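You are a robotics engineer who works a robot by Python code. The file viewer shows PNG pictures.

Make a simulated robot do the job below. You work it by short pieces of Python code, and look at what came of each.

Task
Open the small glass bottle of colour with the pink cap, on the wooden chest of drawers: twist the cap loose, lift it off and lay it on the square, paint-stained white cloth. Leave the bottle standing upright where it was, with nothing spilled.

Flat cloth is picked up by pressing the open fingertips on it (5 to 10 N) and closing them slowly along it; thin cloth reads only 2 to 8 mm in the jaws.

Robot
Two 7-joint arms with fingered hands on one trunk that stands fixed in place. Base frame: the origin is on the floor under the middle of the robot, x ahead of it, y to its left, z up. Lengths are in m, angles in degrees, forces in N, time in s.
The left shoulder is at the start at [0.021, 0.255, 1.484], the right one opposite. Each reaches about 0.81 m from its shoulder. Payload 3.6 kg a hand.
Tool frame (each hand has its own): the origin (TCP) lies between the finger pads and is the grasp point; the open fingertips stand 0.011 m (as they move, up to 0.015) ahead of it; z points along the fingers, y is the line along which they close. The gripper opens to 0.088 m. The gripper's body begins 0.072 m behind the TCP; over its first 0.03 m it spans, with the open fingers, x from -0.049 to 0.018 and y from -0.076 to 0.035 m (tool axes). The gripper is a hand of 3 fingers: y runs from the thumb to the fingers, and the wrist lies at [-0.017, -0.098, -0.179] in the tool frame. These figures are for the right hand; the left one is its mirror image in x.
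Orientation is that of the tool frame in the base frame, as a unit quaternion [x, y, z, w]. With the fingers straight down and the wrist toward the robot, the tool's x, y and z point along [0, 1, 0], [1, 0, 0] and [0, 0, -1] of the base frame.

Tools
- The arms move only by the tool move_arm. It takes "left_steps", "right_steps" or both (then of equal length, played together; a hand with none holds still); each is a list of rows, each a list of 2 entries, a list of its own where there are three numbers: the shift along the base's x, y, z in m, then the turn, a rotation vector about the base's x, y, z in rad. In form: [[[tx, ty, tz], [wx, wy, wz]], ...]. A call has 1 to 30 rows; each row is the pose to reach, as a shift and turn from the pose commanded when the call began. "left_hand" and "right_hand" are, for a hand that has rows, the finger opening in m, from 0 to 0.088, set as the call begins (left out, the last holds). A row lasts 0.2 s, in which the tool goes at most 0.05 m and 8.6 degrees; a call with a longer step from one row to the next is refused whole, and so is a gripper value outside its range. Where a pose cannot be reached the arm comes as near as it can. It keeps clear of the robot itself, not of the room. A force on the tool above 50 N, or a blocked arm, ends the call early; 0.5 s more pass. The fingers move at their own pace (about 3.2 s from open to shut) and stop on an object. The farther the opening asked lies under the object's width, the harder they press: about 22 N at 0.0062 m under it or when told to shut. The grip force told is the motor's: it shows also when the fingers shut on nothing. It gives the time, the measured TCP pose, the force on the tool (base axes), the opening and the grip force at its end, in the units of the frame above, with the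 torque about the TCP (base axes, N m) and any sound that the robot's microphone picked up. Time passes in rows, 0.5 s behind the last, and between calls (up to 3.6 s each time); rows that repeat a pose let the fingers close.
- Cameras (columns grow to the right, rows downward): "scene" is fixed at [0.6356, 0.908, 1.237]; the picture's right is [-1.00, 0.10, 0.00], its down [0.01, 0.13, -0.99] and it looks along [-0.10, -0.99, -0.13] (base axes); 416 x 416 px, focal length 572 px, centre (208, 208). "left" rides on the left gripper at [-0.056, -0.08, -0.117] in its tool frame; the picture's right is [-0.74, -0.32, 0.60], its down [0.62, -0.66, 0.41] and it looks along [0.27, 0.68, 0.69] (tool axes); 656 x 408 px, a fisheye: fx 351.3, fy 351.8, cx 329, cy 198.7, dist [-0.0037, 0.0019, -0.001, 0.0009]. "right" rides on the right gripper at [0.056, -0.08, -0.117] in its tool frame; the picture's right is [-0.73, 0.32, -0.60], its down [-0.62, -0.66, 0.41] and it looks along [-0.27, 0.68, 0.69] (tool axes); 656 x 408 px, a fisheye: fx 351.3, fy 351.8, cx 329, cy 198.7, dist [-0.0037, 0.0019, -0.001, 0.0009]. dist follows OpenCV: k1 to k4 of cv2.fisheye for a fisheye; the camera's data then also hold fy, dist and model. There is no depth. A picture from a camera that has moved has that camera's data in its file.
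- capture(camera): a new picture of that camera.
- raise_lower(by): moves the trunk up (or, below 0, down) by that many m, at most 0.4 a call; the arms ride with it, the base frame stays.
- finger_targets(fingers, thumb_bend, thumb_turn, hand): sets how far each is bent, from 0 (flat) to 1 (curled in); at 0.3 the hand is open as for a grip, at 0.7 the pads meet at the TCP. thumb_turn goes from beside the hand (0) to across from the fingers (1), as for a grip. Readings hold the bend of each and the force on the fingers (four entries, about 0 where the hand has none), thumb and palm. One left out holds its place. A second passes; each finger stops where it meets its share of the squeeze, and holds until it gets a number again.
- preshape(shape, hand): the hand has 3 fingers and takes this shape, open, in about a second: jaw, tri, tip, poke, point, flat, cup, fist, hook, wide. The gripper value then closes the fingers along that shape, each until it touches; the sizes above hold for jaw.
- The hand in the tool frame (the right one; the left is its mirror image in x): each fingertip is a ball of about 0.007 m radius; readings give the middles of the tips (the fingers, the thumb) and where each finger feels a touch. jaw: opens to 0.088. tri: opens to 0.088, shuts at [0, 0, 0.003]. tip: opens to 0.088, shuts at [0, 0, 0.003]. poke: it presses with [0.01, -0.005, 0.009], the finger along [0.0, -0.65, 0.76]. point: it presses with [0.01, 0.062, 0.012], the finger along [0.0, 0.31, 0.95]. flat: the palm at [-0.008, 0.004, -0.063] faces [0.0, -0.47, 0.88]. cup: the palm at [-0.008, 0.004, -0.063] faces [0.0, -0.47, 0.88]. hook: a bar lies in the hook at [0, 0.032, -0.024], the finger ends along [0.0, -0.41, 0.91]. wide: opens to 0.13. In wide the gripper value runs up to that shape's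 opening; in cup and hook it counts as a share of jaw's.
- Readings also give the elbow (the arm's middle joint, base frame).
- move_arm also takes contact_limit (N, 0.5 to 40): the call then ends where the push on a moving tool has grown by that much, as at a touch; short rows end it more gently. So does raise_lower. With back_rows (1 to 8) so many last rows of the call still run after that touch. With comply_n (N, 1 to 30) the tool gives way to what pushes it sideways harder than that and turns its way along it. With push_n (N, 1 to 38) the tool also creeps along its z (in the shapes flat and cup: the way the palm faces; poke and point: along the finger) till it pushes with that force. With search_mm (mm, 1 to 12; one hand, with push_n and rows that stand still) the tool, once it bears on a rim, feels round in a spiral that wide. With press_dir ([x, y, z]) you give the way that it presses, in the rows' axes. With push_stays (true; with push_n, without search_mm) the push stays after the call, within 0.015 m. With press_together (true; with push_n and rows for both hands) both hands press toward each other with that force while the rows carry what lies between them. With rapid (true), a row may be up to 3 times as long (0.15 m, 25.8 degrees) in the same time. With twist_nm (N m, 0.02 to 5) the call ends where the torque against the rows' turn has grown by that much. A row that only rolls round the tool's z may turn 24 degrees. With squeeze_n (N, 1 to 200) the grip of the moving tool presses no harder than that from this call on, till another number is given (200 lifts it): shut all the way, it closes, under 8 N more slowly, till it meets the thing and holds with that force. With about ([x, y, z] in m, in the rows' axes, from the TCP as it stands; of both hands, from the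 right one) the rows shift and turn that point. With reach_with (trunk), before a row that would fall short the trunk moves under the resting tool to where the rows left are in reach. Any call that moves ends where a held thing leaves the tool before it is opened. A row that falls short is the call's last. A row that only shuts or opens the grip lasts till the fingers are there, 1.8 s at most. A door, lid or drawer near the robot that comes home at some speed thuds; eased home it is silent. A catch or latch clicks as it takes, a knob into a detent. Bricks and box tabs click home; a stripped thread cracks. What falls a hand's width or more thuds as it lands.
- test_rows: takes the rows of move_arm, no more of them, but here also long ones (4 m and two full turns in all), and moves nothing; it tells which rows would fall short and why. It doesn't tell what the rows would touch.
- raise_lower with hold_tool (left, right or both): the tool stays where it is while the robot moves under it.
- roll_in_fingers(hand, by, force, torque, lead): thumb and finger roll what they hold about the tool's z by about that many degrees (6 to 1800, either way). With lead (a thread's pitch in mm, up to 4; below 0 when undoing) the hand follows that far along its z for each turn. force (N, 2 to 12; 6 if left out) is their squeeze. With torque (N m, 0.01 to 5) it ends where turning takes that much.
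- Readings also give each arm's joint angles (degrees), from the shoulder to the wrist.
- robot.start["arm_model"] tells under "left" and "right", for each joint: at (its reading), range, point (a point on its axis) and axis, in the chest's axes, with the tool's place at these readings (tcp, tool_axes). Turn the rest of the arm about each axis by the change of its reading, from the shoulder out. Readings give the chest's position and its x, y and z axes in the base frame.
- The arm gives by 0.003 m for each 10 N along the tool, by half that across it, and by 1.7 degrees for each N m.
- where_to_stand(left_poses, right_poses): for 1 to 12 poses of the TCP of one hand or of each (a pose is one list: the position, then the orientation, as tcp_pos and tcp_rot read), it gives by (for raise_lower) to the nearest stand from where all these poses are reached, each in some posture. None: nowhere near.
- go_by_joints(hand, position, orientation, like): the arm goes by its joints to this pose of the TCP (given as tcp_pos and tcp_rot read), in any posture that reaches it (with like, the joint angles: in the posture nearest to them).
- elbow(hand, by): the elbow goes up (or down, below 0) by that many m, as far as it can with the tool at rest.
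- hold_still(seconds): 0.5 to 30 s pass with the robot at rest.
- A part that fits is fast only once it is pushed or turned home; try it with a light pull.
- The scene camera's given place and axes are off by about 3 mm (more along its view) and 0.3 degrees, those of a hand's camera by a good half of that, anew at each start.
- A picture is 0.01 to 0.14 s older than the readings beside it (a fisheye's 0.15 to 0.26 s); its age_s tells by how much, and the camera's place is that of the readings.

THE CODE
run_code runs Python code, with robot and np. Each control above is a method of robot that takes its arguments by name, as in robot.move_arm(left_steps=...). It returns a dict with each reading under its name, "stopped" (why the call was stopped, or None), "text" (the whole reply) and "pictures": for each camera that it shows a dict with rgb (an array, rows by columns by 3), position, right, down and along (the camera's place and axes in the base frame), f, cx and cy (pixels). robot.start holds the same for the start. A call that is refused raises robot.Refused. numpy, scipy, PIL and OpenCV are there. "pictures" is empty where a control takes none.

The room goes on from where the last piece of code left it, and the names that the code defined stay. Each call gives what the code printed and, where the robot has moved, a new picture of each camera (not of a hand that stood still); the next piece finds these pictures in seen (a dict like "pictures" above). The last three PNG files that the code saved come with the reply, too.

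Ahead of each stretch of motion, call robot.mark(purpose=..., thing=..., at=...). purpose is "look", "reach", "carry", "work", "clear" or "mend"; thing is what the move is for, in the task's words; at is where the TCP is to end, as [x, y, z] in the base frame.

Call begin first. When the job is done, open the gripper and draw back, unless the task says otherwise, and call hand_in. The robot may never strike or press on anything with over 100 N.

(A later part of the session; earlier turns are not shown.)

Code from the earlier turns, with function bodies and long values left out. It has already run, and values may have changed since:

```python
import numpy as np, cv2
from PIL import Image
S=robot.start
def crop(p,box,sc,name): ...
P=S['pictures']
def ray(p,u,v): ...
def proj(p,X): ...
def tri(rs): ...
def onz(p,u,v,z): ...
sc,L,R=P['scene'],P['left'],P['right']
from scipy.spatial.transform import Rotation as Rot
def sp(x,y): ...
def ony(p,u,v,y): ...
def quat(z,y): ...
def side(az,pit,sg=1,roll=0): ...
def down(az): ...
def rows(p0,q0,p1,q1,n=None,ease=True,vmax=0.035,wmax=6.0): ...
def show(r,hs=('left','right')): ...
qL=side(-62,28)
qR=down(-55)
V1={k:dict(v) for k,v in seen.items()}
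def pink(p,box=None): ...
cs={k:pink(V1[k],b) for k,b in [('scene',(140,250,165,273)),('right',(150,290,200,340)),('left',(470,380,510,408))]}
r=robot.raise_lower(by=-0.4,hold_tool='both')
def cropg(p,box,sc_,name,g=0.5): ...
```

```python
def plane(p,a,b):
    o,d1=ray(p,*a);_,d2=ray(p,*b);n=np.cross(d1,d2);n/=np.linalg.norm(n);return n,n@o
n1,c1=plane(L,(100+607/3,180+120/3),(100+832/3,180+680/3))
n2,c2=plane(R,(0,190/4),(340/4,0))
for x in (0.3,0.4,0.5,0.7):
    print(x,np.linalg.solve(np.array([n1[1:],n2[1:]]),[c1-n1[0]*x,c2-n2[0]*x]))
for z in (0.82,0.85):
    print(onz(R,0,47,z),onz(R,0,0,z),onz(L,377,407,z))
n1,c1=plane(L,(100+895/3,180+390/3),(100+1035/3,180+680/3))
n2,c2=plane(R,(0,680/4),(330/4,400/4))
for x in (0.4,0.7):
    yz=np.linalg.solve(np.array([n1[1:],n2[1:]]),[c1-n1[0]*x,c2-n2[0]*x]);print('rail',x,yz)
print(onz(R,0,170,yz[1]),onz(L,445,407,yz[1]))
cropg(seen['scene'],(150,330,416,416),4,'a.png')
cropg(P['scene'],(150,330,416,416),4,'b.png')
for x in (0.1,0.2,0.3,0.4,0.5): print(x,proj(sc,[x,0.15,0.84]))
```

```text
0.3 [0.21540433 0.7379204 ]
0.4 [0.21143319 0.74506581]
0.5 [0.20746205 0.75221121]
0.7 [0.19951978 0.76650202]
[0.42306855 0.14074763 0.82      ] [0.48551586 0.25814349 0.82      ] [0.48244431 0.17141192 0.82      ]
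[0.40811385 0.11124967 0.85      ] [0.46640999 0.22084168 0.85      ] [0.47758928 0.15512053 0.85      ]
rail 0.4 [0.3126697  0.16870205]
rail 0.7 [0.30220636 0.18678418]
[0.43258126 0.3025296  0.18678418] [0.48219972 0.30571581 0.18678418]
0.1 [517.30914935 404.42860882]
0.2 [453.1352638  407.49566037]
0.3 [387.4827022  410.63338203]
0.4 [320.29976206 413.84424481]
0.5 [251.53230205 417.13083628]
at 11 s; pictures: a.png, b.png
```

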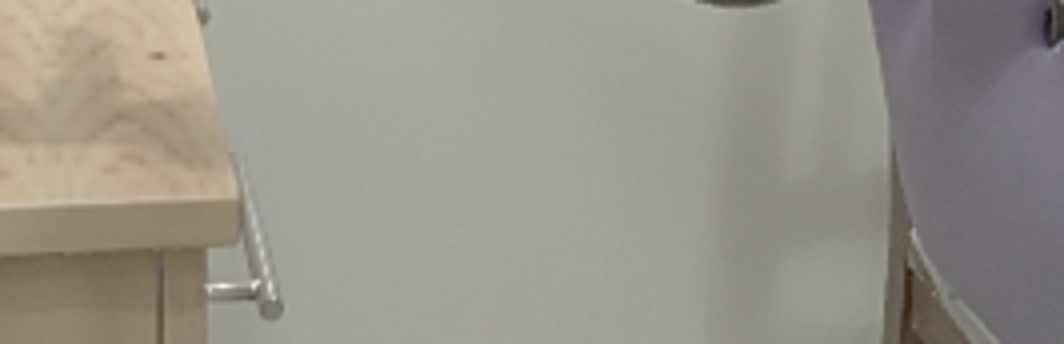

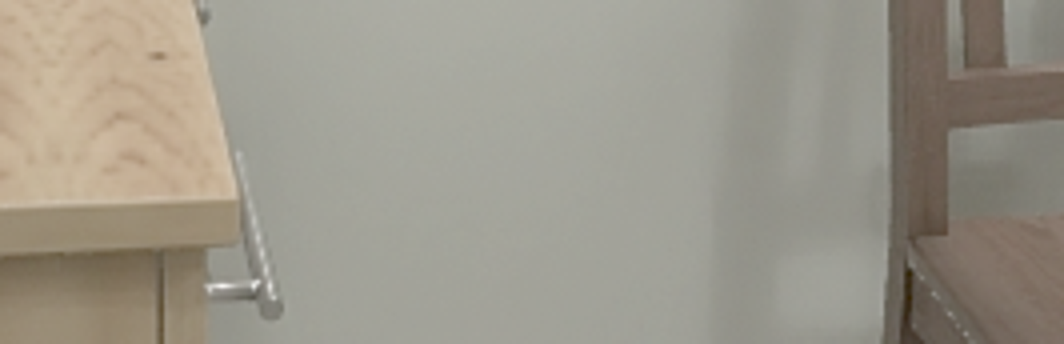

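```python
robot.mark(purpose='reach',thing='small glass bottle with the pink cap',at=[0.645,-0.460,0.928])
r=robot.elbow(hand='left',by=0.06);print(r['stopped'],r['left_elbow'],r['left_joint angles'])
if r['left_elbow'][2]>1.05:
    r=robot.raise_lower(by=-0.2);print(r['text'])
V2={k:robot.capture(camera=k)['pictures'][k] for k in ('scene','right','left')}
```

```text
None [0.4057, 0.1889, 1.0715] [97.0, -7.6, -60.8, 92.8, 21.7, -90.0, 129.9]
time: 15.0
left_tcp_pos: [0.5636, -0.1656, 0.9435]
left_tcp_rot: [0.442, 0.734, -0.266, 0.442]
left_force: [0.5, -0.4, 0.4]
left_moment: [-0.03, 0.0, -0.04]
left_grip_width: 0.0679
left_grip_force: 0.1
left_shape: jaw
left_bend: [0.38, 0.4, 0.99]
left_finger forces: [0.0, 0.0, 0.0, 0.0, 0.1, 0.0]
left_fingertips: [[-0.0102, 0.0418, 0.0044], [0.0095, 0.0425, 0.0037], [-0.0005, -0.0426, 0.0016]]
left_joint angles: [94.0, -23.9, -48.6, 107.0, -1.9, -110.6, 112.2]
left_elbow: [0.45, 0.1092, 0.7895]
right_tcp_pos: [0.6276, -0.4551, 1.0124]
right_tcp_rot: [0.954, 0.301, 0.001, 0.002]
right_force: [-0.3, -1.0, 0.0]
right_moment: [-0.02, 0.0, -0.01]
right_grip_width: 0.0622
right_grip_force: 0.0
right_shape: jaw
right_bend: [0.43, 0.41, 0.99]
right_finger forces: [0.0, 0.1, 0.1, 0.0, 0.1, 0.0]
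right_fingertips: [[0.009, 0.0373, 0.0036], [-0.0102, 0.0371, 0.0032], [-0.0007, -0.0381, 0.0042]]
right_joint angles: [158.8, 52.4, -92.3, 79.0, 69.6, -116.0, 65.7]
right_elbow: [0.3457, -0.4858, 1.0208]
trunk travel left (down, up): [-0.026, 0.732]
chest position: [0.1751, -0.0021, 0.8823]
chest axes: [[0.8963, 0.0007, -0.4434], [0.0, 1.0, 0.0016], [0.4434, -0.0014, 0.8963]]
at 15 s; pictures: scene, right, left
```

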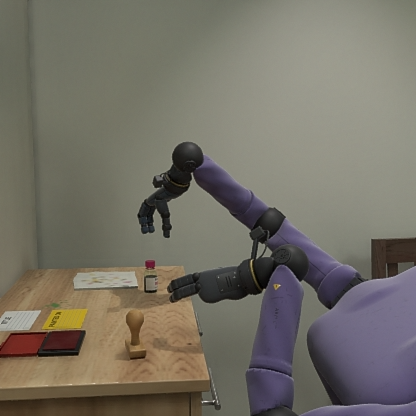

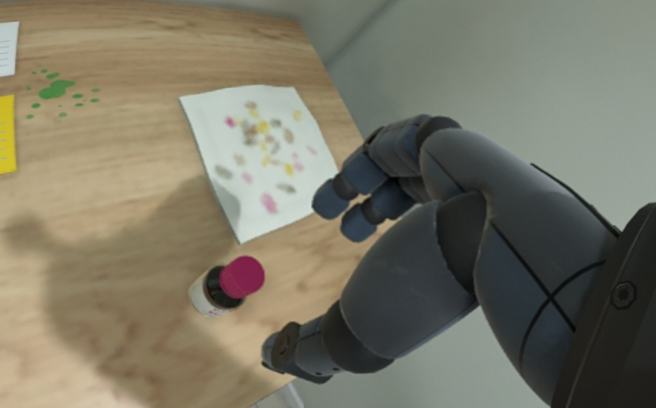

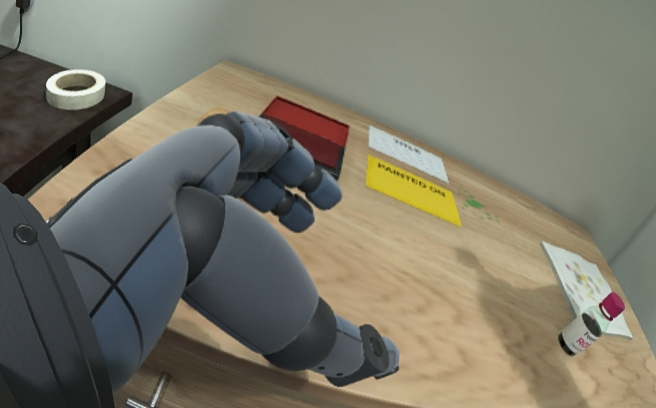

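```python
from scipy.optimize import least_squares
def circ(c,r,z,n=90):
    t=np.linspace(0,2*np.pi,n,endpoint=False);return np.c_[c[0]+r*np.cos(t),c[1]+r*np.sin(t),np.full(n,z)]
def projN(p,X): return np.array([proj(p,x) for x in X])
def capmask(p,box,up=4):
    im=np.asarray(p['rgb']).astype(np.float32)[box[1]:box[3],box[0]:box[2]]
    im=cv2.resize(im,None,fx=up,fy=up,interpolation=cv2.INTER_CUBIC)
    s=0.55*im[...,0]+0.45*im[...,2]-im[...,1]
    th=0.45*np.percentile(s[s>25],50)
    m=(s>th).astype(np.uint8)
    n,lab,st,c=cv2.connectedComponentsWithStats(m);i=1+np.argmax(st[1:,4])
    v,u=np.nonzero(lab==i)
    return np.c_[(u+.5)/up-.5+box[0],(v+.5)/up-.5+box[1]]
ang=np.linspace(0,2*np.pi,24,endpoint=False);D=np.c_[np.cos(ang),np.sin(ang)]
def fitcap(views,x0,fix=None):
    obs=[(p,(capmask(p,b)@D.T).max(0)) for p,b in views]
    def f(x):
        X=np.r_[circ(x,x[4],x[2],36),circ(x,x[4],x[3],36)]
        return np.concatenate([(projN(p,X)@D.T).max(0)-o for p,o in obs])
    s=least_squares(f,x0,x_scale=0.001);return s.x,np.round(np.sqrt((s.fun.reshape(len(views),-1)**2).mean(1)),2)
vw=[(V2['right'],(205,245,275,305)),(V2['left'],(590,285,635,325)),(V1['right'],(150,295,195,335)),(V2['scene'],(140,255,162,273))]
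x0=[0.645,-0.46,0.936,0.92,0.012]
print(fitcap(vw,x0));print(fitcap(vw[:2],x0));print(fitcap([vw[0],vw[2]],x0));print(fitcap([vw[0],vw[3]],x0))
print('yellow',tri([ray(V2['right'],16.5,171),ray(V2['left'],461.5,224.5)]),tri([ray(V1['left'],384,318),ray(V2['left'],461.5,224.5)]))
print('tape',tri([ray(V2['left'],76,81),ray(V1['left'],76,171)]))
crop(V2['right'],(170,225,290,335),8,'a.png');crop(V2['left'],(535,270,645,370),9,'b.png')
```

```text
(array([ 0.64352229, -0.46008044,  0.93846306,  0.92303746,  0.01178117]), array([0.98, 0.85, 0.99, 1.24]))
(array([ 0.64283737, -0.4593357 ,  0.93980179,  0.92398665,  0.01170424]), array([0.47, 0.82]))
(array([ 0.64346358, -0.46101311,  0.93796532,  0.91908188,  0.01159325]), array([0.62, 1.08]))
(array([ 0.64323322, -0.46215301,  0.93454157,  0.91909288,  0.0121854 ]), array([0.49, 0.87]))
yellow (array([ 0.78005029, -0.33366546,  0.864372  ]), [0.0014, 0.0014]) (array([ 0.78219141, -0.33375883,  0.8641768 ]), [0.0002, 0.0002])
tape (array([0.90195164, 0.29316885, 0.77421598]), [0.0006, 0.0006])
at 15 s; pictures: a.png, b.png
```

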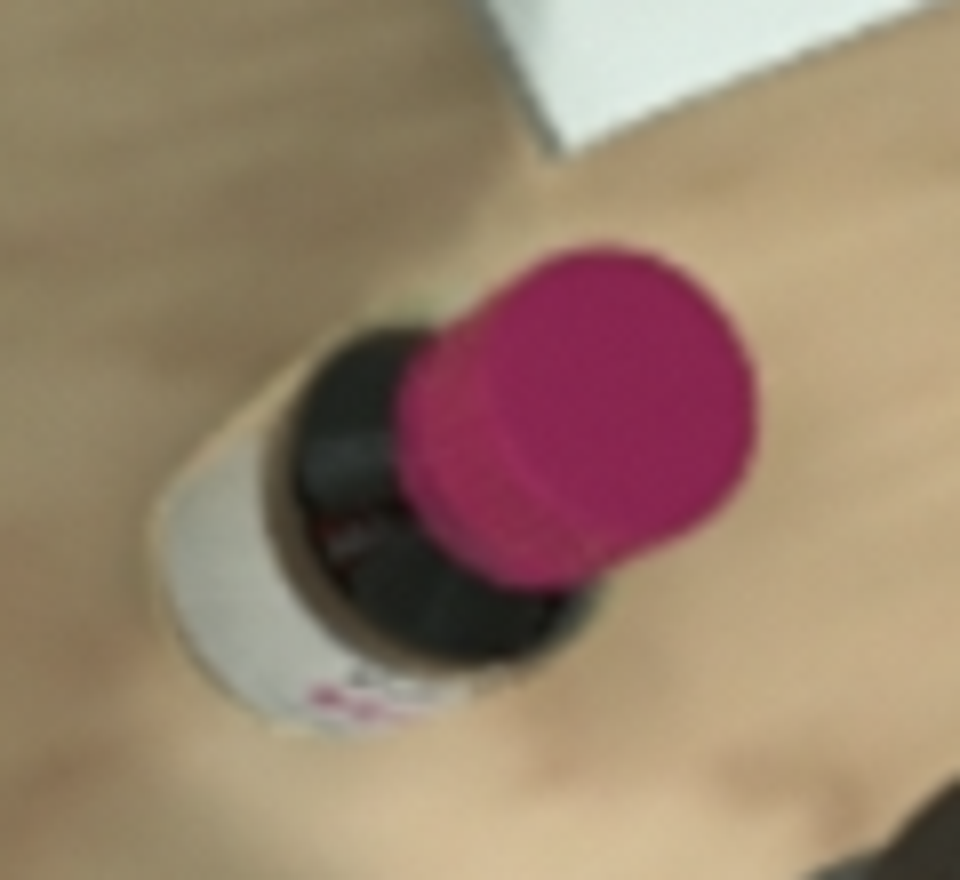

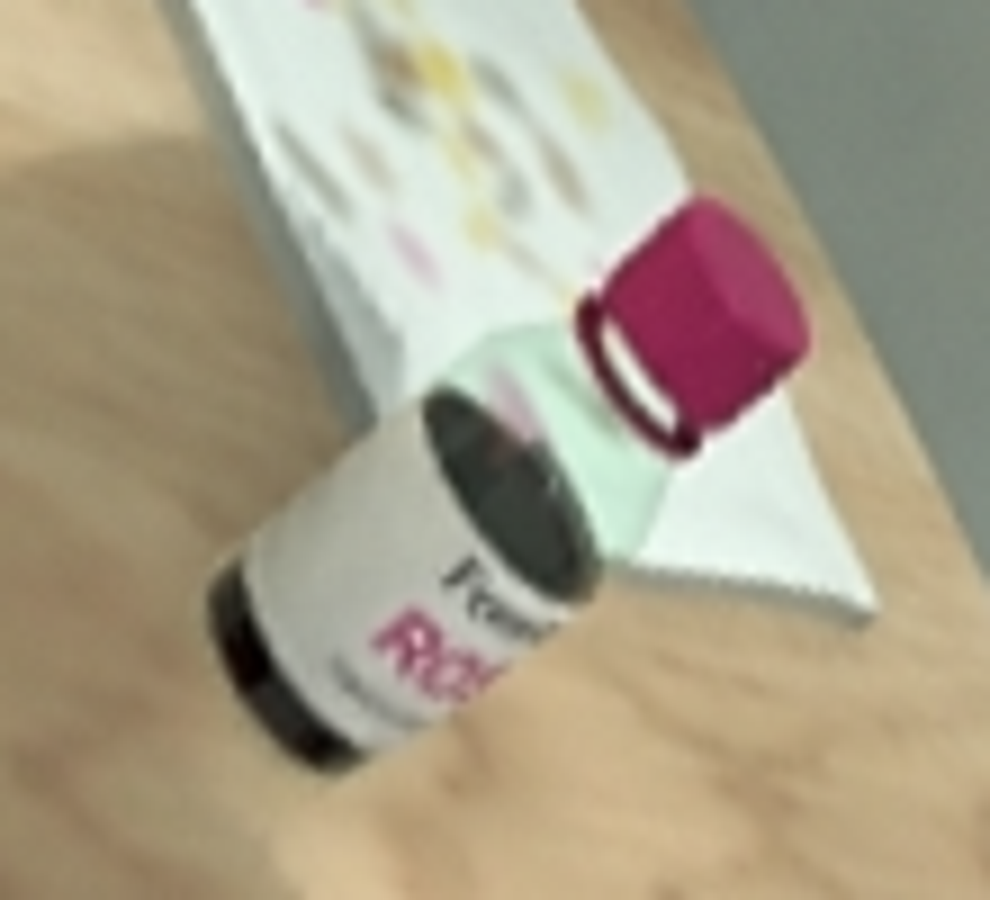

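```python
cur=r
def rel(h,p,q):
    return [list(map(float,np.array(p)-cur[h+'_tcp_pos'])),list(map(float,(Rot.from_quat(q)*Rot.from_quat(cur[h+'_tcp_rot']).inv()).as_rotvec()))]
for W in [(0.62,-0.25),(0.645,-0.28),(0.645,-0.31),(0.68,-0.28)]:
    print('== W',W)
    for az,pit in [(-62,28),(-70,28),(-78,28)]:
        print(az,robot.test_rows(left_steps=[rel('left',[*W,0.887],side(az,pit))])['text'].split('\n')[0])
    seq=[([0.6435,-0.4605,0.9325],-60),([0.6435,-0.45,0.95],-60),([*W,0.95],-60),([*W,0.9325],-60)]+[([*W,0.9325],a) for a in (-30,0,30,45,60,75,90)]
    print(robot.test_rows(right_steps=[rel('right',p,down(a)) for p,a in seq])['text'])
```

```text
== W (0.62, -0.25)
-62 every row is in reach
-70 every row is in reach
-78 every row is in reach
every row is in reach
right fingertips at the last pose, as now bent (base frame): [[0.612, -0.213, 0.927], [0.632, -0.213, 0.927], [0.622, -0.288, 0.928]]
== W (0.645, -0.28)
-62 every row is in reach
-70 every row is in reach
-78 every row is in reach
every row is in reach
right fingertips at the last pose, as now bent (base frame): [[0.637, -0.243, 0.927], [0.657, -0.243, 0.927], [0.647, -0.318, 0.928]]
== W (0.645, -0.31)
-62 left hand would fall short: row 1 (row 1: joint 2 at its end (1 is at the shoulder); short by 0.029 m and 0.0 degrees; no clear posture reaches the last pose from here; it does with the tool turned by [-3.0, 6.0, -13.0] degrees about the base axes; with reach_with the robot looks for a place from which the rows are in reach)
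-70 left hand would fall short: row 1 (row 1: joint 2 at its end (1 is at the shoulder); short by 0.005 m and 0.0 degrees; no clear posture reaches the last pose from here; it does with the tool turned by [-2.0, 7.0, -13.0] degrees about the base axes; with reach_with the robot looks for a place from which the rows are in reach)
-78 every row is in reach
every row is in reach
right fingertips at the last pose, as now bent (base frame): [[0.637, -0.273, 0.927], [0.657, -0.273, 0.927], [0.647, -0.348, 0.928]]
== W (0.68, -0.28)
-62 every row is in reach
-70 every row is in reach
-78 every row is in reach
every row is in reach
right fingertips at the last pose, as now bent (base frame): [[0.672, -0.243, 0.927], [0.692, -0.243, 0.927], [0.682, -0.318, 0.928]]
at 15 s; pictures: scene
```

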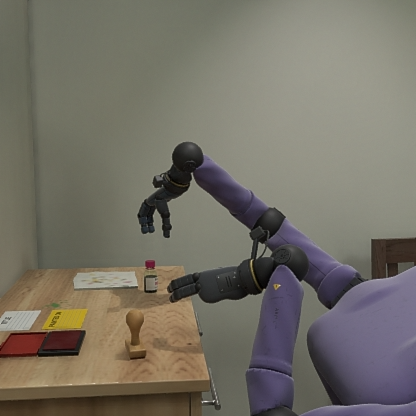

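```python
AM=S['arm_model']
def fk(h,q,rd):
    m=AM[h];T=np.eye(4);pts=[]
    for i in range(7):
        a=np.array(m['axis'][i]);a/=np.linalg.norm(a);p=np.array(m['point'][i])
        pts.append(T[:3,:3]@p+T[:3,3])
        Rm=Rot.from_rotvec(a*np.radians(q[i]-m['at'][i])).as_matrix()
        A=np.eye(4);A[:3,:3]=Rm;A[:3,3]=p-Rm@p;T=T@A
    C=np.array(rd['chest axes']).T;c=np.array(rd['chest position'])
    return C@(T[:3,:3]@m['tcp']+T[:3,3])+c, C@T[:3,:3]@np.array(m['tool_axes']).T, np.array(pts)@C.T+c
for h in ('left','right'):
    p,Rm,pts=fk(h,cur[h+'_joint angles'],cur);print(p,cur[h+'_tcp_pos'],pts[3],cur[h+'_elbow'],pts[1])
def ik(h,p,q,q0,ez=None):
    lo,hi=np.array(AM[h]['range']).T;Rt=Rot.from_quat(q)
    def f(x):
        pp,Rm,pts=fk(h,x,cur)
        return np.r_[(pp-p)*100,(Rot.from_matrix(Rm)*Rt.inv()).as_rotvec()*20,(x-q0)*1e-4,[] if ez is None else [(pts[3][2]-ez)*1.0]]
    s=least_squares(f,np.clip(q0,lo+.1,hi-.1),bounds=(lo,hi));pp,Rm,pts=fk(h,s.x,cur)
    return np.round(s.x),np.round(np.linalg.norm(pp-p),4),np.round(pts[3],3),np.round(pts[5],3)
for W in [(0.61,-0.25),(0.62,-0.27)]:
    for az in (-62,-68):
        for ez in (0.78,0.88):
            print(W,az,ik('left',np.array([*W,0.887]),side(az,28),np.array(cur['left_joint angles']),ez))
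q0=np.array(cur['right_joint angles'])
for a in (-60,-30,0,30,60,90):
    o=ik('right',np.array([0.615,-0.26,0.9325]),down(a),q0);q0=o[0];print(a,o)
```

```text
[ 0.56164647 -0.16471748  0.94600944] [0.5636, -0.1656, 0.9435] [0.45387585 0.10818532 0.78889736] [0.45, 0.1092, 0.7895] [0.19065858 0.25441128 0.8755764 ]
[ 0.62672498 -0.45271971  1.01553695] [0.6276, -0.4551, 1.0124] [ 0.34896642 -0.48422609  1.01882338] [0.3457, -0.4858, 1.0208] [ 0.19090313 -0.25478957  0.87527927]
(0.61, -0.25) -62 (array([103., -23., -64.,  84.,   8., -91., 132.]), np.float64(0.0), array([0.463, 0.108, 0.826]), array([ 0.446, -0.149,  0.956]))
(0.61, -0.25) -62 (array([115., -19., -74.,  84.,  21., -88., 144.]), np.float64(0.0), array([0.477, 0.128, 0.88 ]), array([ 0.446, -0.149,  0.956]))
(0.61, -0.25) -68 (array([ 97., -23., -59.,  87.,   5., -87., 122.]), np.float64(0.0), array([0.458, 0.11 , 0.798]), array([ 0.457, -0.133,  0.956]))
(0.61, -0.25) -68 (array([116., -15., -75.,  87.,  24., -82., 142.]), np.float64(0.0), array([0.484, 0.145, 0.88 ]), array([ 0.457, -0.133,  0.956]))
(0.62, -0.27) -62 (array([113., -23., -72.,  77.,  18., -85., 141.]), np.float64(0.0), array([0.467, 0.107, 0.871]), array([ 0.456, -0.169,  0.956]))
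(0.62, -0.27) -62 (array([115., -22., -74.,  77.,  20., -84., 143.]), np.float64(0.0), array([0.468, 0.109, 0.88 ]), array([ 0.456, -0.169,  0.956]))
(0.62, -0.27) -68 (array([104., -23., -64.,  80.,  12., -82., 128.]), np.float64(0.0), array([0.465, 0.109, 0.832]), array([ 0.467, -0.153,  0.956]))
(0.62, -0.27) -68 (array([115., -19., -74.,  80.,  23., -79., 140.]), np.float64(0.0), array([0.477, 0.126, 0.88 ]), array([ 0.467, -0.153,  0.956]))
-60 (array([ 159.,   37., -103.,   98.,   90., -115.,  110.]), np.float64(0.0), array([ 0.392, -0.418,  1.052]), array([ 0.552, -0.184,  1.111]))
-30 (array([ 158.,   46.,  -99.,  106.,   86., -101.,   84.]), np.float64(0.0), array([ 0.37 , -0.459,  1.032]), array([ 0.522, -0.226,  1.112]))
0 (array([155.,  54., -94., 107.,  90., -88.,  53.]), np.float64(0.0), array([ 0.354, -0.49 ,  1.003]), array([ 0.517, -0.277,  1.112]))
30 (array([149.,  57., -88., 101., 103., -80.,  18.]), np.float64(0.0), array([ 0.353, -0.502,  0.979]), array([ 0.539, -0.323,  1.111]))
60 (array([141.,  55., -81.,  90., 118., -84., -17.]), np.float64(0.0), array([ 0.373, -0.493,  0.966]), array([ 0.581, -0.353,  1.111]))
90 (array([136.,  47., -76.,  75., 128., -98., -47.]), np.float64(0.0), array([ 0.408, -0.464,  0.961]), array([ 0.632, -0.358,  1.111]))
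at 15 s; pictures: none, as the robot has not moved
```

```python
def path(h,wps,n=None,vmax=0.03,wmax=6.0,ease=True):
    """smooth rows through waypoints [(pos,quat)], from the measured pose"""
    p0=np.array(cur[h+'_tcp_pos']);R0=Rot.from_quat(cur[h+'_tcp_rot'])
    X=[np.zeros(6)]+[np.r_[np.array(p)-p0,(Rot.from_quat(q)*R0.inv()).as_rotvec()] for p,q in wps]
    X=np.array(X);d=np.diff(X,axis=0)
    c=np.r_[0,np.cumsum(np.maximum(np.linalg.norm(d[:,:3],axis=1)/vmax,np.degrees(np.linalg.norm(d[:,3:],axis=1))/wmax))]
    if n is None:n=max(2,int(np.ceil(c[-1]*1.25)))
    out=[]
    for i in range(1,n+1):
        s=i/n
        if ease:s=0.4*s+0.6*(3*s*s-2*s**3)
        x=[float(np.interp(s*c[-1],c,X[:,j])) for j in range(6)]
        out.append([x[:3],x[3:]])
    return out
B0=np.array([0.6435,-0.4605]);qR=down(-55)
robot.mark(purpose='reach',thing='pink cap',at=[*B0,0.9325])
cur=robot.move_arm(right_steps=path('right',[([*B0,0.965],qR),([*B0,0.9325],qR)],vmax=0.016),right_hand=0.046)
print(cur['text'])
```

```text
time: 16.9
left_tcp_pos: [0.5633, -0.165, 0.942]
left_tcp_rot: [0.442, 0.735, -0.265, 0.44]
left_force: [-0.6, 0.4, 0.3]
left_moment: [0.0, 0.02, -0.03]
left_grip_width: 0.0679
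left_grip_force: 0.1
left_shape: jaw
left_bend: [0.38, 0.4, 0.99]
left_finger forces: [0.0, 0.0, 0.0, 0.1, 0.0, 0.1]
left_fingertips: [[-0.0102, 0.0418, 0.0044], [0.0095, 0.0425, 0.0037], [-0.0005, -0.0426, 0.0016]]
left_joint angles: [93.9, -23.9, -48.5, 107.0, -1.9, -110.6, 112.2]
left_elbow: [0.4505, 0.1071, 0.7877]
right_tcp_pos: [0.6439, -0.4583, 0.9337]
right_tcp_rot: [0.954, 0.301, -0.001, 0.001]
right_force: [0.6, -0.6, 0.0]
right_moment: [0.01, -0.01, 0.02]
right_grip_width: 0.045
right_grip_force: 0.0
right_shape: jaw
right_bend: [0.49, 0.5, 1.0]
right_finger forces: [0.1, 0.0, 0.0, 0.1, 0.1, 0.0]
right_fingertips: [[0.0105, 0.0301, 0.0037], [-0.0098, 0.0302, 0.0029], [0.0002, -0.0305, 0.004]]
right_joint angles: [151.5, 58.7, -94.5, 89.0, 69.0, -109.6, 73.0]
right_elbow: [0.3404, -0.5058, 0.9836]
right joints allow a turn about the tool's z of: [60.0, -130.0]
trunk travel left (down, up): [-0.026, 0.732]
chest position: [0.1754, -0.0022, 0.8819]
chest axes: [[0.896, 0.0008, -0.444], [0.0, 1.0, 0.0017], [0.444, -0.0015, 0.896]]
at 17 s; pictures: scene, right
```

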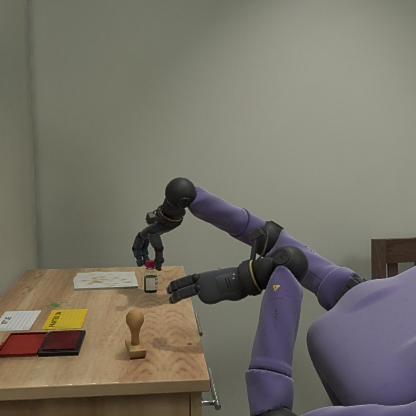

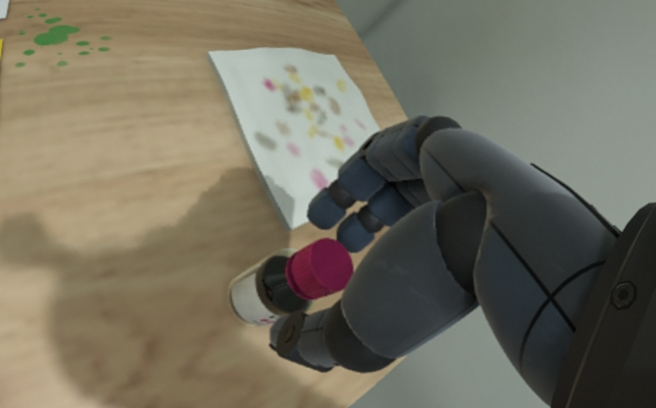

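```python
def grab(): return {k:robot.capture(camera=k)['pictures'][k] for k in ('scene','right','left')}
V3=grab()
def tips(h): return np.array(cur[h+'_tcp_pos'])+Rot.from_quat(cur[h+'_tcp_rot']).apply(np.array(cur[h+'_fingertips']))
def over(p,box,s,name,curves=(),pts=(),g=0.75):
    a=(255*(np.asarray(p['rgb'])/255.)**g).astype(np.uint8)[box[1]:box[3],box[0]:box[2]]
    a=cv2.resize(a,None,fx=s,fy=s,interpolation=cv2.INTER_CUBIC)
    T=lambda X:np.round((projN(p,X)-box[:2]+.5)*s).astype(np.int32)
    for c in curves: cv2.polylines(a,[T(c)],True,(0,255,0),1)
    if len(pts):
        for u in T(pts): cv2.circle(a,tuple(map(int,u)),4,(255,255,0),-1)
    Image.fromarray(a).save(name)
print(tips('right'))
vw3=(V3['right'],(278,230,362,308))
print(fitcap([vw3,vw[0],vw[2]],x0))
cv_=[circ(B0,0.012,0.939),circ(B0,0.012,0.924),circ(B0,0.016,0.863)]
over(V3['right'],(210,170,410,380),5,'a.png',cv_,tips('right'))
over(V3['left'],(536,240,656,370),8,'b.png',cv_,tips('right'))
over(V3['scene'],(120,230,190,300),12,'c.png',cv_,tips('right'))
```

```text
[[ 0.66976821 -0.47693308  0.93001296]
 [ 0.65320244 -0.488663    0.930864  ]
 [ 0.6265547  -0.43321801  0.92965971]]
(array([ 0.6439477 , -0.46274972,  0.93433473,  0.91442598,  0.01177682]), array([0.53, 0.92, 1.04]))
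at 17 s; pictures: a.png, b.png, c.png
```

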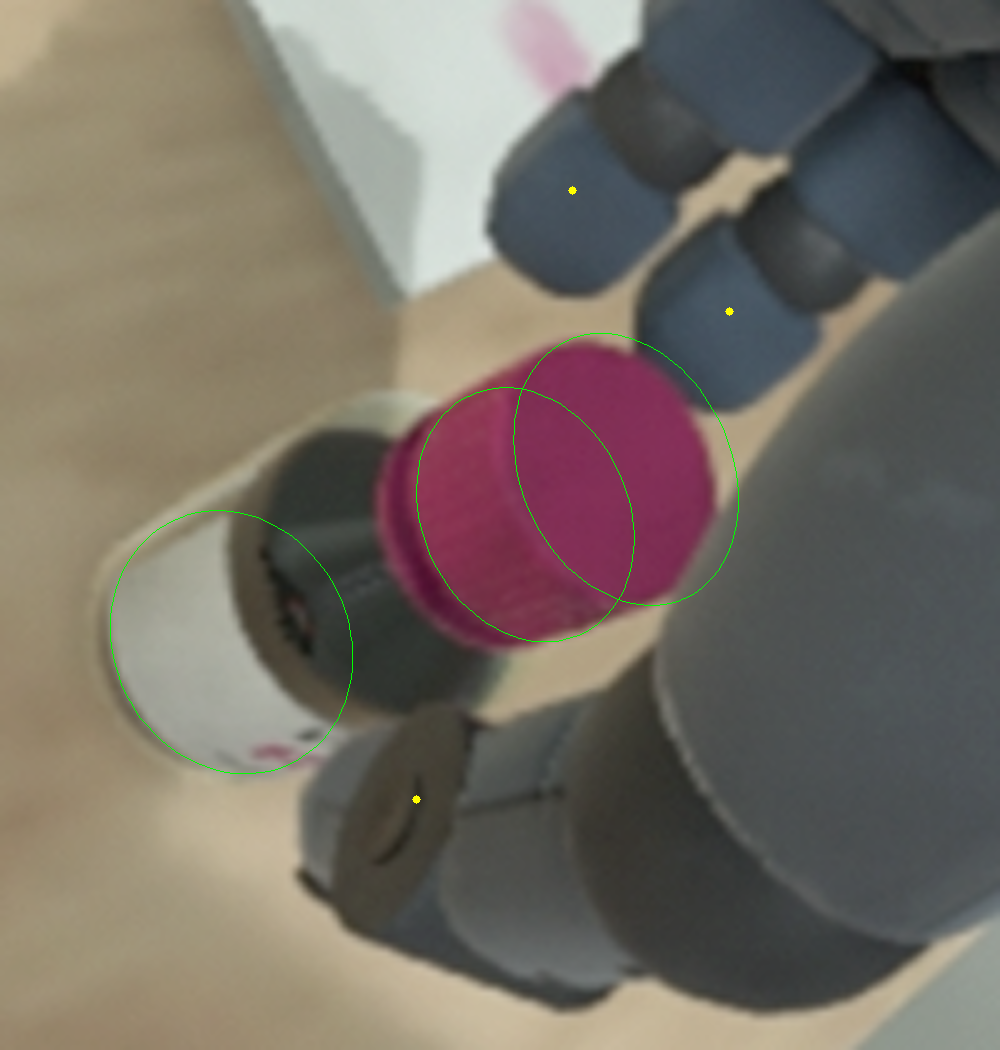

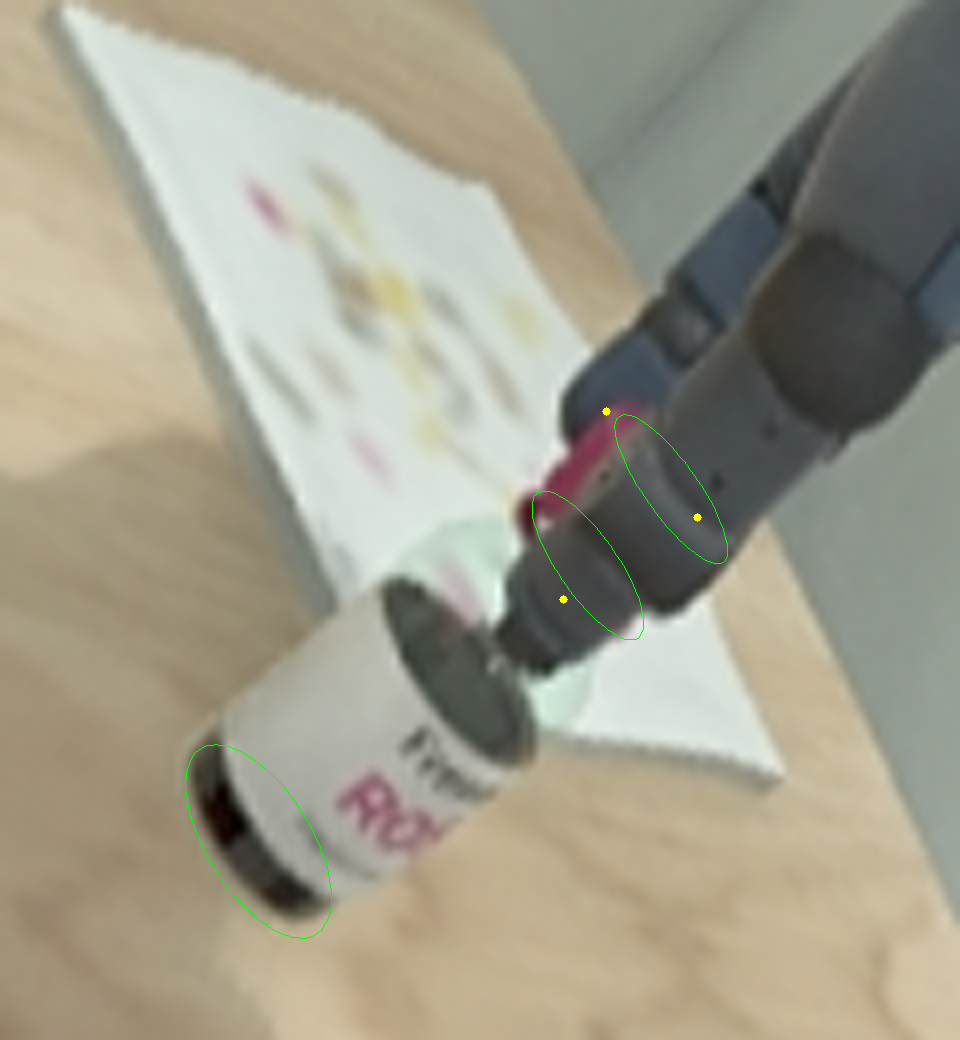

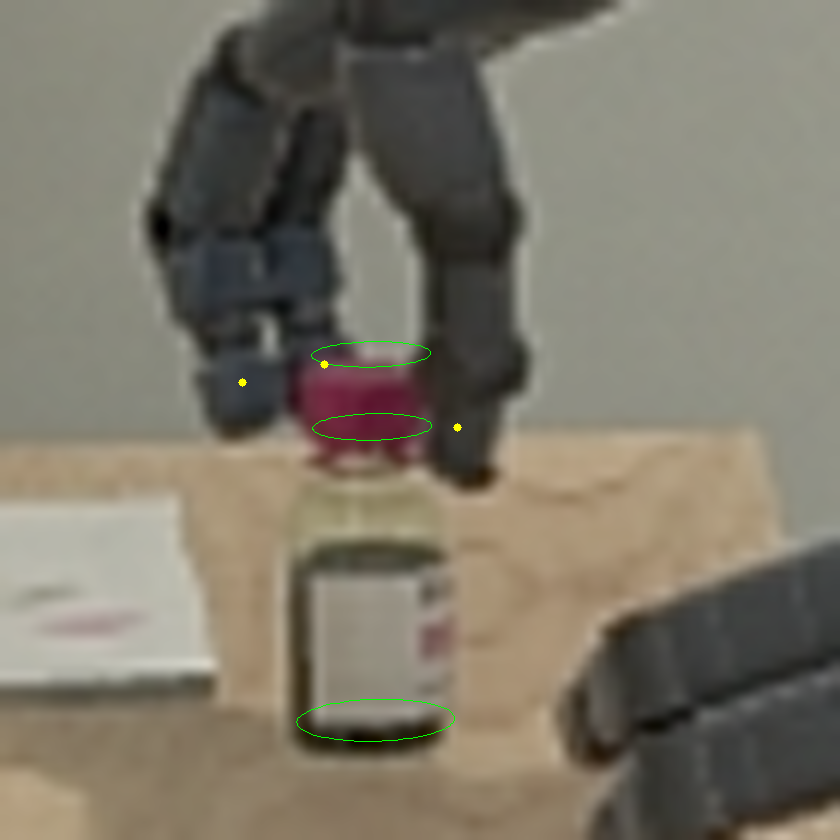

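```python
robot.mark(purpose='reach',thing='pink cap',at=[*B0,0.933])
st=[[[-0.0002,-0.0022,-0.0007],[0,0,0]]]*7
cur=robot.move_arm(right_steps=st,right_hand=0.0,squeeze_n=15)
print(cur['text'])
V4=grab()
over(V4['right'],(210,170,410,380),5,'a.png',cv_,tips('right'))
over(V4['left'],(536,240,656,370),8,'b.png',cv_,tips('right'))
over(V4['scene'],(120,230,190,300),12,'c.png',cv_,tips('right'))
```

```text
time: 18.8
left_tcp_pos: [0.5634, -0.165, 0.9418]
left_tcp_rot: [0.442, 0.735, -0.265, 0.44]
left_force: [-0.2, 1.0, -0.2]
left_mean force: [-0.07, 0.0, 0.26]
left_moment: [0.0, 0.02, 0.01]
left_grip_width: 0.0679
left_grip_force: 0.1
left_shape: jaw
left_bend: [0.38, 0.4, 0.99]
left_finger forces: [0.0, 0.1, 0.0, 0.0, 0.0, 0.0]
left_fingertips: [[-0.0102, 0.0418, 0.0044], [0.0095, 0.0425, 0.0037], [-0.0005, -0.0426, 0.0016]]
left_joint angles: [93.9, -23.8, -48.5, 107.0, -1.9, -110.6, 112.2]
left_elbow: [0.4505, 0.1071, 0.7877]
right_tcp_pos: [0.6443, -0.4618, 0.932]
right_tcp_rot: [0.954, 0.301, -0.002, 0.0]
right_force: [0.6, 0.1, 1.1]
right_mean force: [0.06, -0.4, -0.07]
right_moment: [0.02, 0.01, 0.02]
right_grip_width: 0.0146
right_grip_force: 14.7
right_shape: jaw
right_bend: [0.64, 0.62, 1.0]
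right_finger forces: [8.9, 6.6, 0.0, 0.1, 14.1, 0.0]
right_fingertips: [[0.0101, 0.0139, 0.0029], [-0.0098, 0.0142, 0.0035], [0.0001, -0.0163, 0.0016]]
right_touch: [[0.0079, 0.0097, 0.0029], [-0.0054, 0.0099, 0.0029], [0.0, -0.0115, 0.0016]]
right_joint angles: [151.4, 58.9, -94.5, 88.8, 68.9, -109.4, 72.6]
right_elbow: [0.343, -0.5077, 0.9804]
right joints allow a turn about the tool's z of: [60.0, -130.0]
trunk travel left (down, up): [-0.026, 0.732]
chest position: [0.1755, -0.0022, 0.8819]
chest axes: [[0.896, 0.0008, -0.4441], [0.0, 1.0, 0.0017], [0.4441, -0.0015, 0.896]]
at 19 s; pictures: scene, right, a.png, b.png, c.png
```

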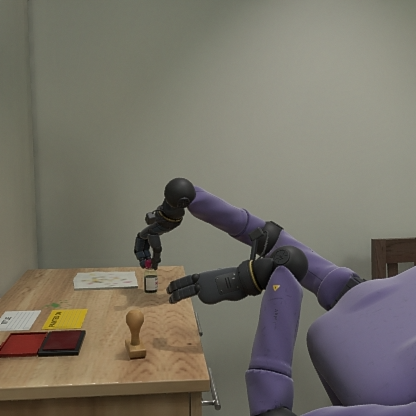

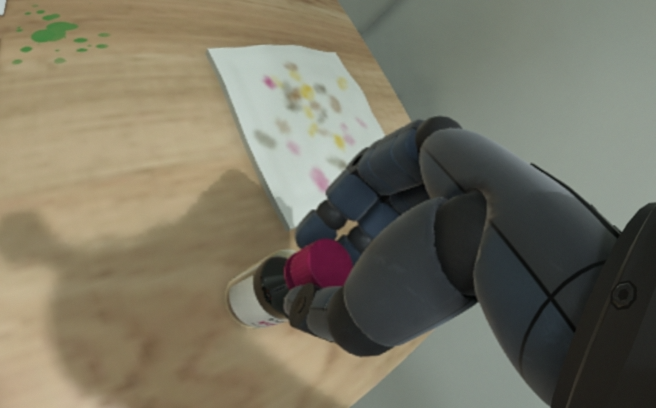

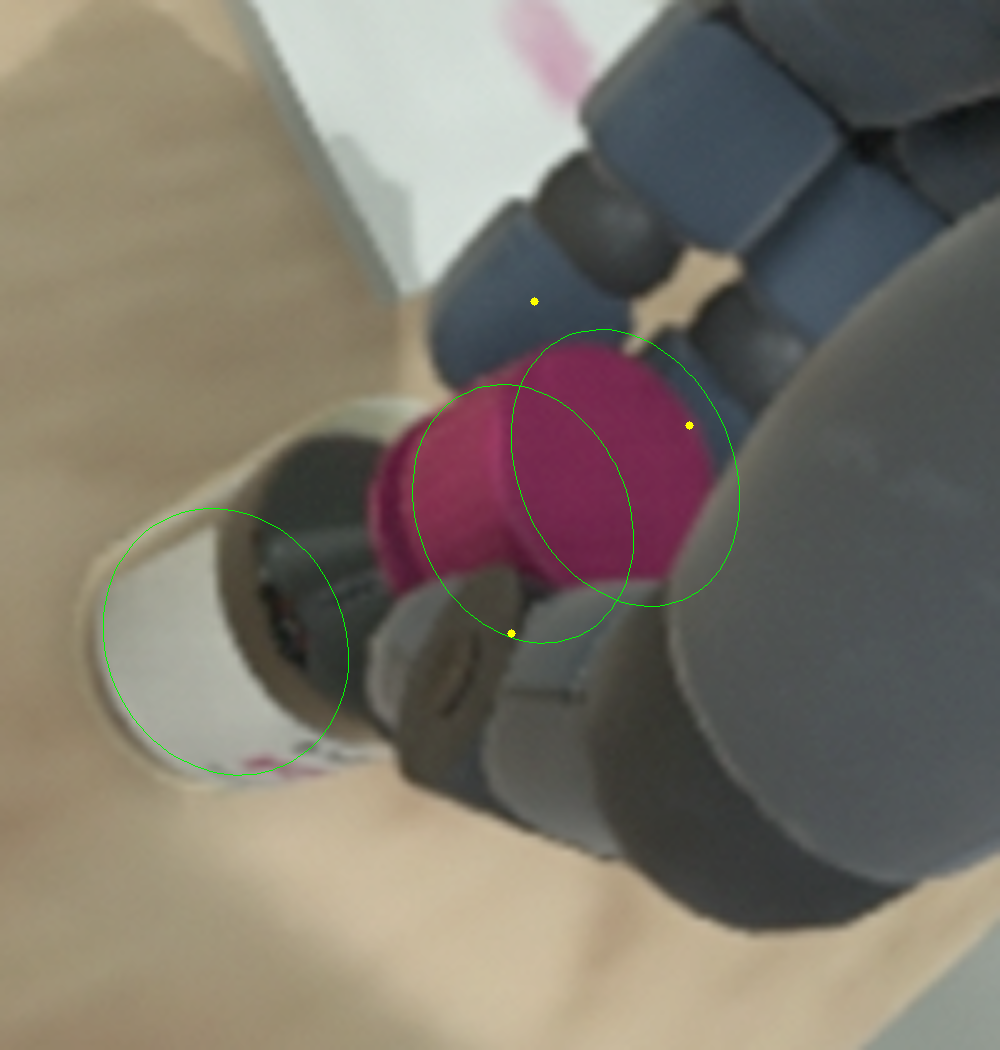

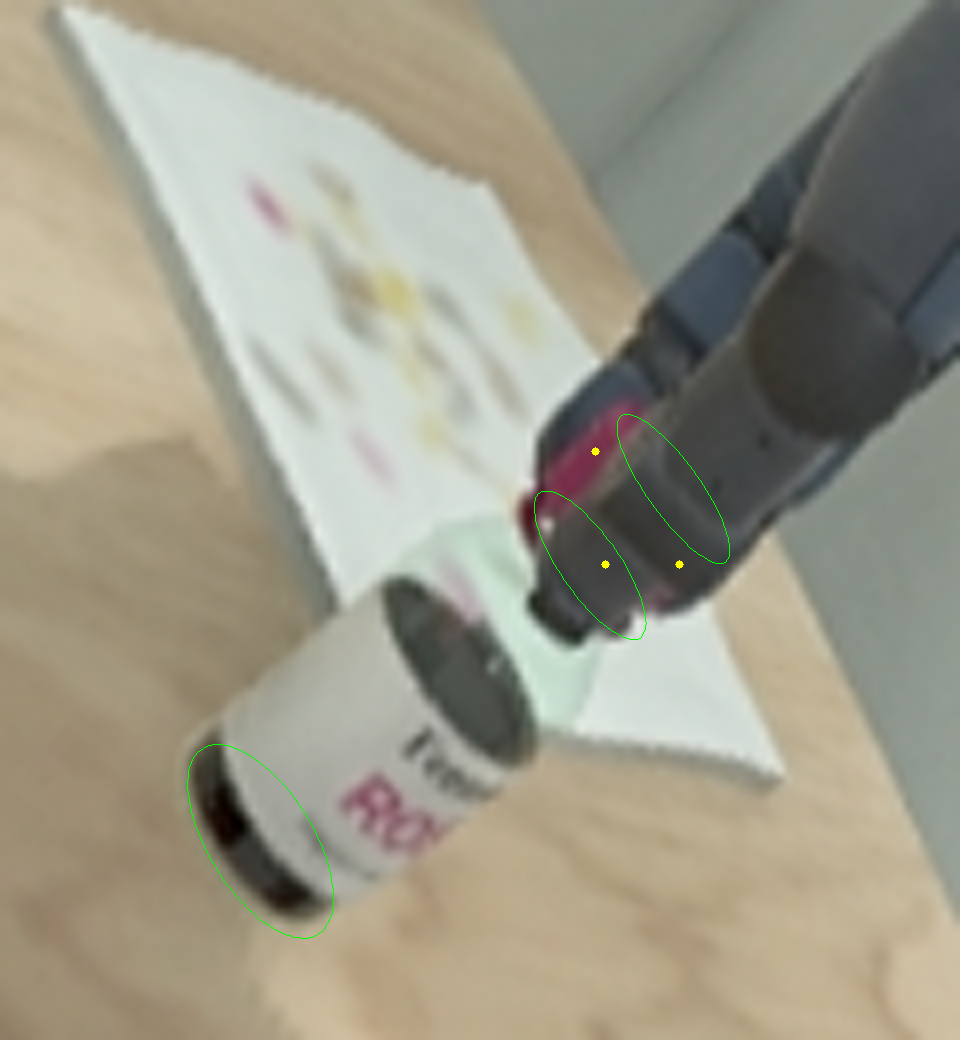

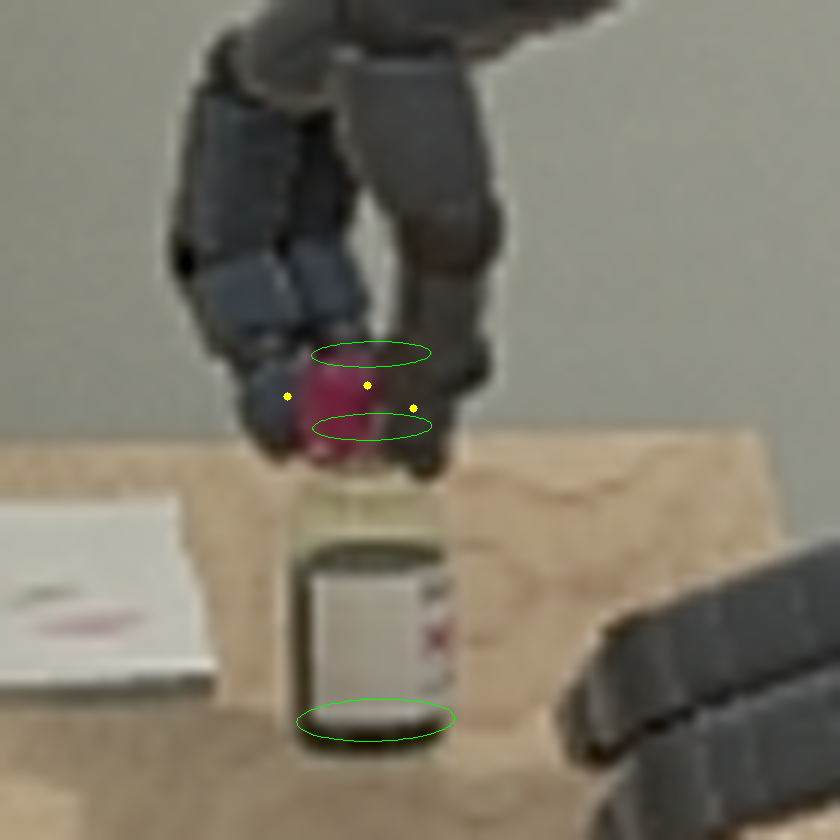

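```python
HOME=np.array([0.645,-0.4612]);W=np.array([0.615,-0.255])
qR=np.array(cur['right_tcp_rot']);p=np.array(cur['right_tcp_pos'])
st=path('right',[([p[0],p[1]+0.002,0.947],qR),([p[0]-0.003,p[1]+0.025,0.956],qR),([W[0]+0.003,W[1]-0.025,0.956],qR),([*W,0.946],qR)],vmax=0.022)
for z in (0.940,0.936,0.9335,0.932):
    st.append([list(map(float,np.r_[W,z]-p)),[0,0,0]])
print(robot.test_rows(right_steps=st)['text'])
robot.mark(purpose='carry',thing='small glass bottle, to where the left hand can hold it',at=[*W,0.932])
cur=robot.move_arm(right_steps=st)
print(cur['text'])
V5=grab()
cv_=[circ(W,0.012,0.9375),circ(W,0.012,0.9225),circ(W,0.0165,0.863)]
over(V5['left'],(350,150,600,400),4,'b.png',cv_,tips('right'))
over(V5['scene'],(110,230,260,340),8,'c.png',cv_,np.r_[tips('right'),tips('left')])
```

```text
every row is in reach
right fingertips at the last pose, as now bent (base frame): [[0.632, -0.261, 0.928], [0.615, -0.273, 0.928], [0.606, -0.243, 0.929]]
time: 22.5
left_tcp_pos: [0.5633, -0.165, 0.9419]
left_tcp_rot: [0.442, 0.735, -0.265, 0.44]
left_force: [-0.5, -0.3, -0.6]
left_moment: [-0.02, 0.0, -0.01]
left_grip_width: 0.0679
left_grip_force: 0.0
left_shape: jaw
left_bend: [0.38, 0.4, 0.99]
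left_finger forces: [0.0, 0.0, 0.0, 0.0, 0.0, 0.0]
left_fingertips: [[-0.0102, 0.0418, 0.0044], [0.0095, 0.0425, 0.0037], [-0.0005, -0.0426, 0.0016]]
left_joint angles: [93.8, -23.8, -48.7, 106.9, -1.9, -110.5, 112.3]
left_elbow: [0.4487, 0.1092, 0.791]
right_tcp_pos: [0.6171, -0.2551, 0.9316]
right_tcp_rot: [0.954, 0.301, -0.001, 0.0]
right_force: [1.1, 0.7, 1.1]
right_moment: [0.0, 0.0, -0.01]
right_grip_width: 0.0142
right_grip_force: 14.9
right_shape: jaw
right_bend: [0.64, 0.62, 1.0]
right_finger forces: [8.8, 6.7, 0.0, 0.0, 14.2, 0.0]
right_fingertips: [[0.0101, 0.014, 0.0042], [-0.0103, 0.0139, 0.0041], [0.0001, -0.0163, 0.0016]]
right_touch: [[0.0078, 0.0102, 0.003], [-0.0059, 0.0096, 0.0029], [-0.0002, -0.0108, 0.0022]]
right_joint angles: [157.0, 37.3, -99.5, 99.6, 88.5, -114.6, 106.5]
right_elbow: [0.3917, -0.4182, 1.045]
right joints allow a turn about the tool's z of: [50.0, -180.0]
trunk travel left (down, up): [-0.026, 0.732]
chest position: [0.1751, -0.0017, 0.8828]
chest axes: [[0.8966, 0.0005, -0.4429], [0.0, 1.0, 0.0011], [0.4429, -0.001, 0.8966]]
at 23 s; pictures: scene, right, b.png, c.png
```

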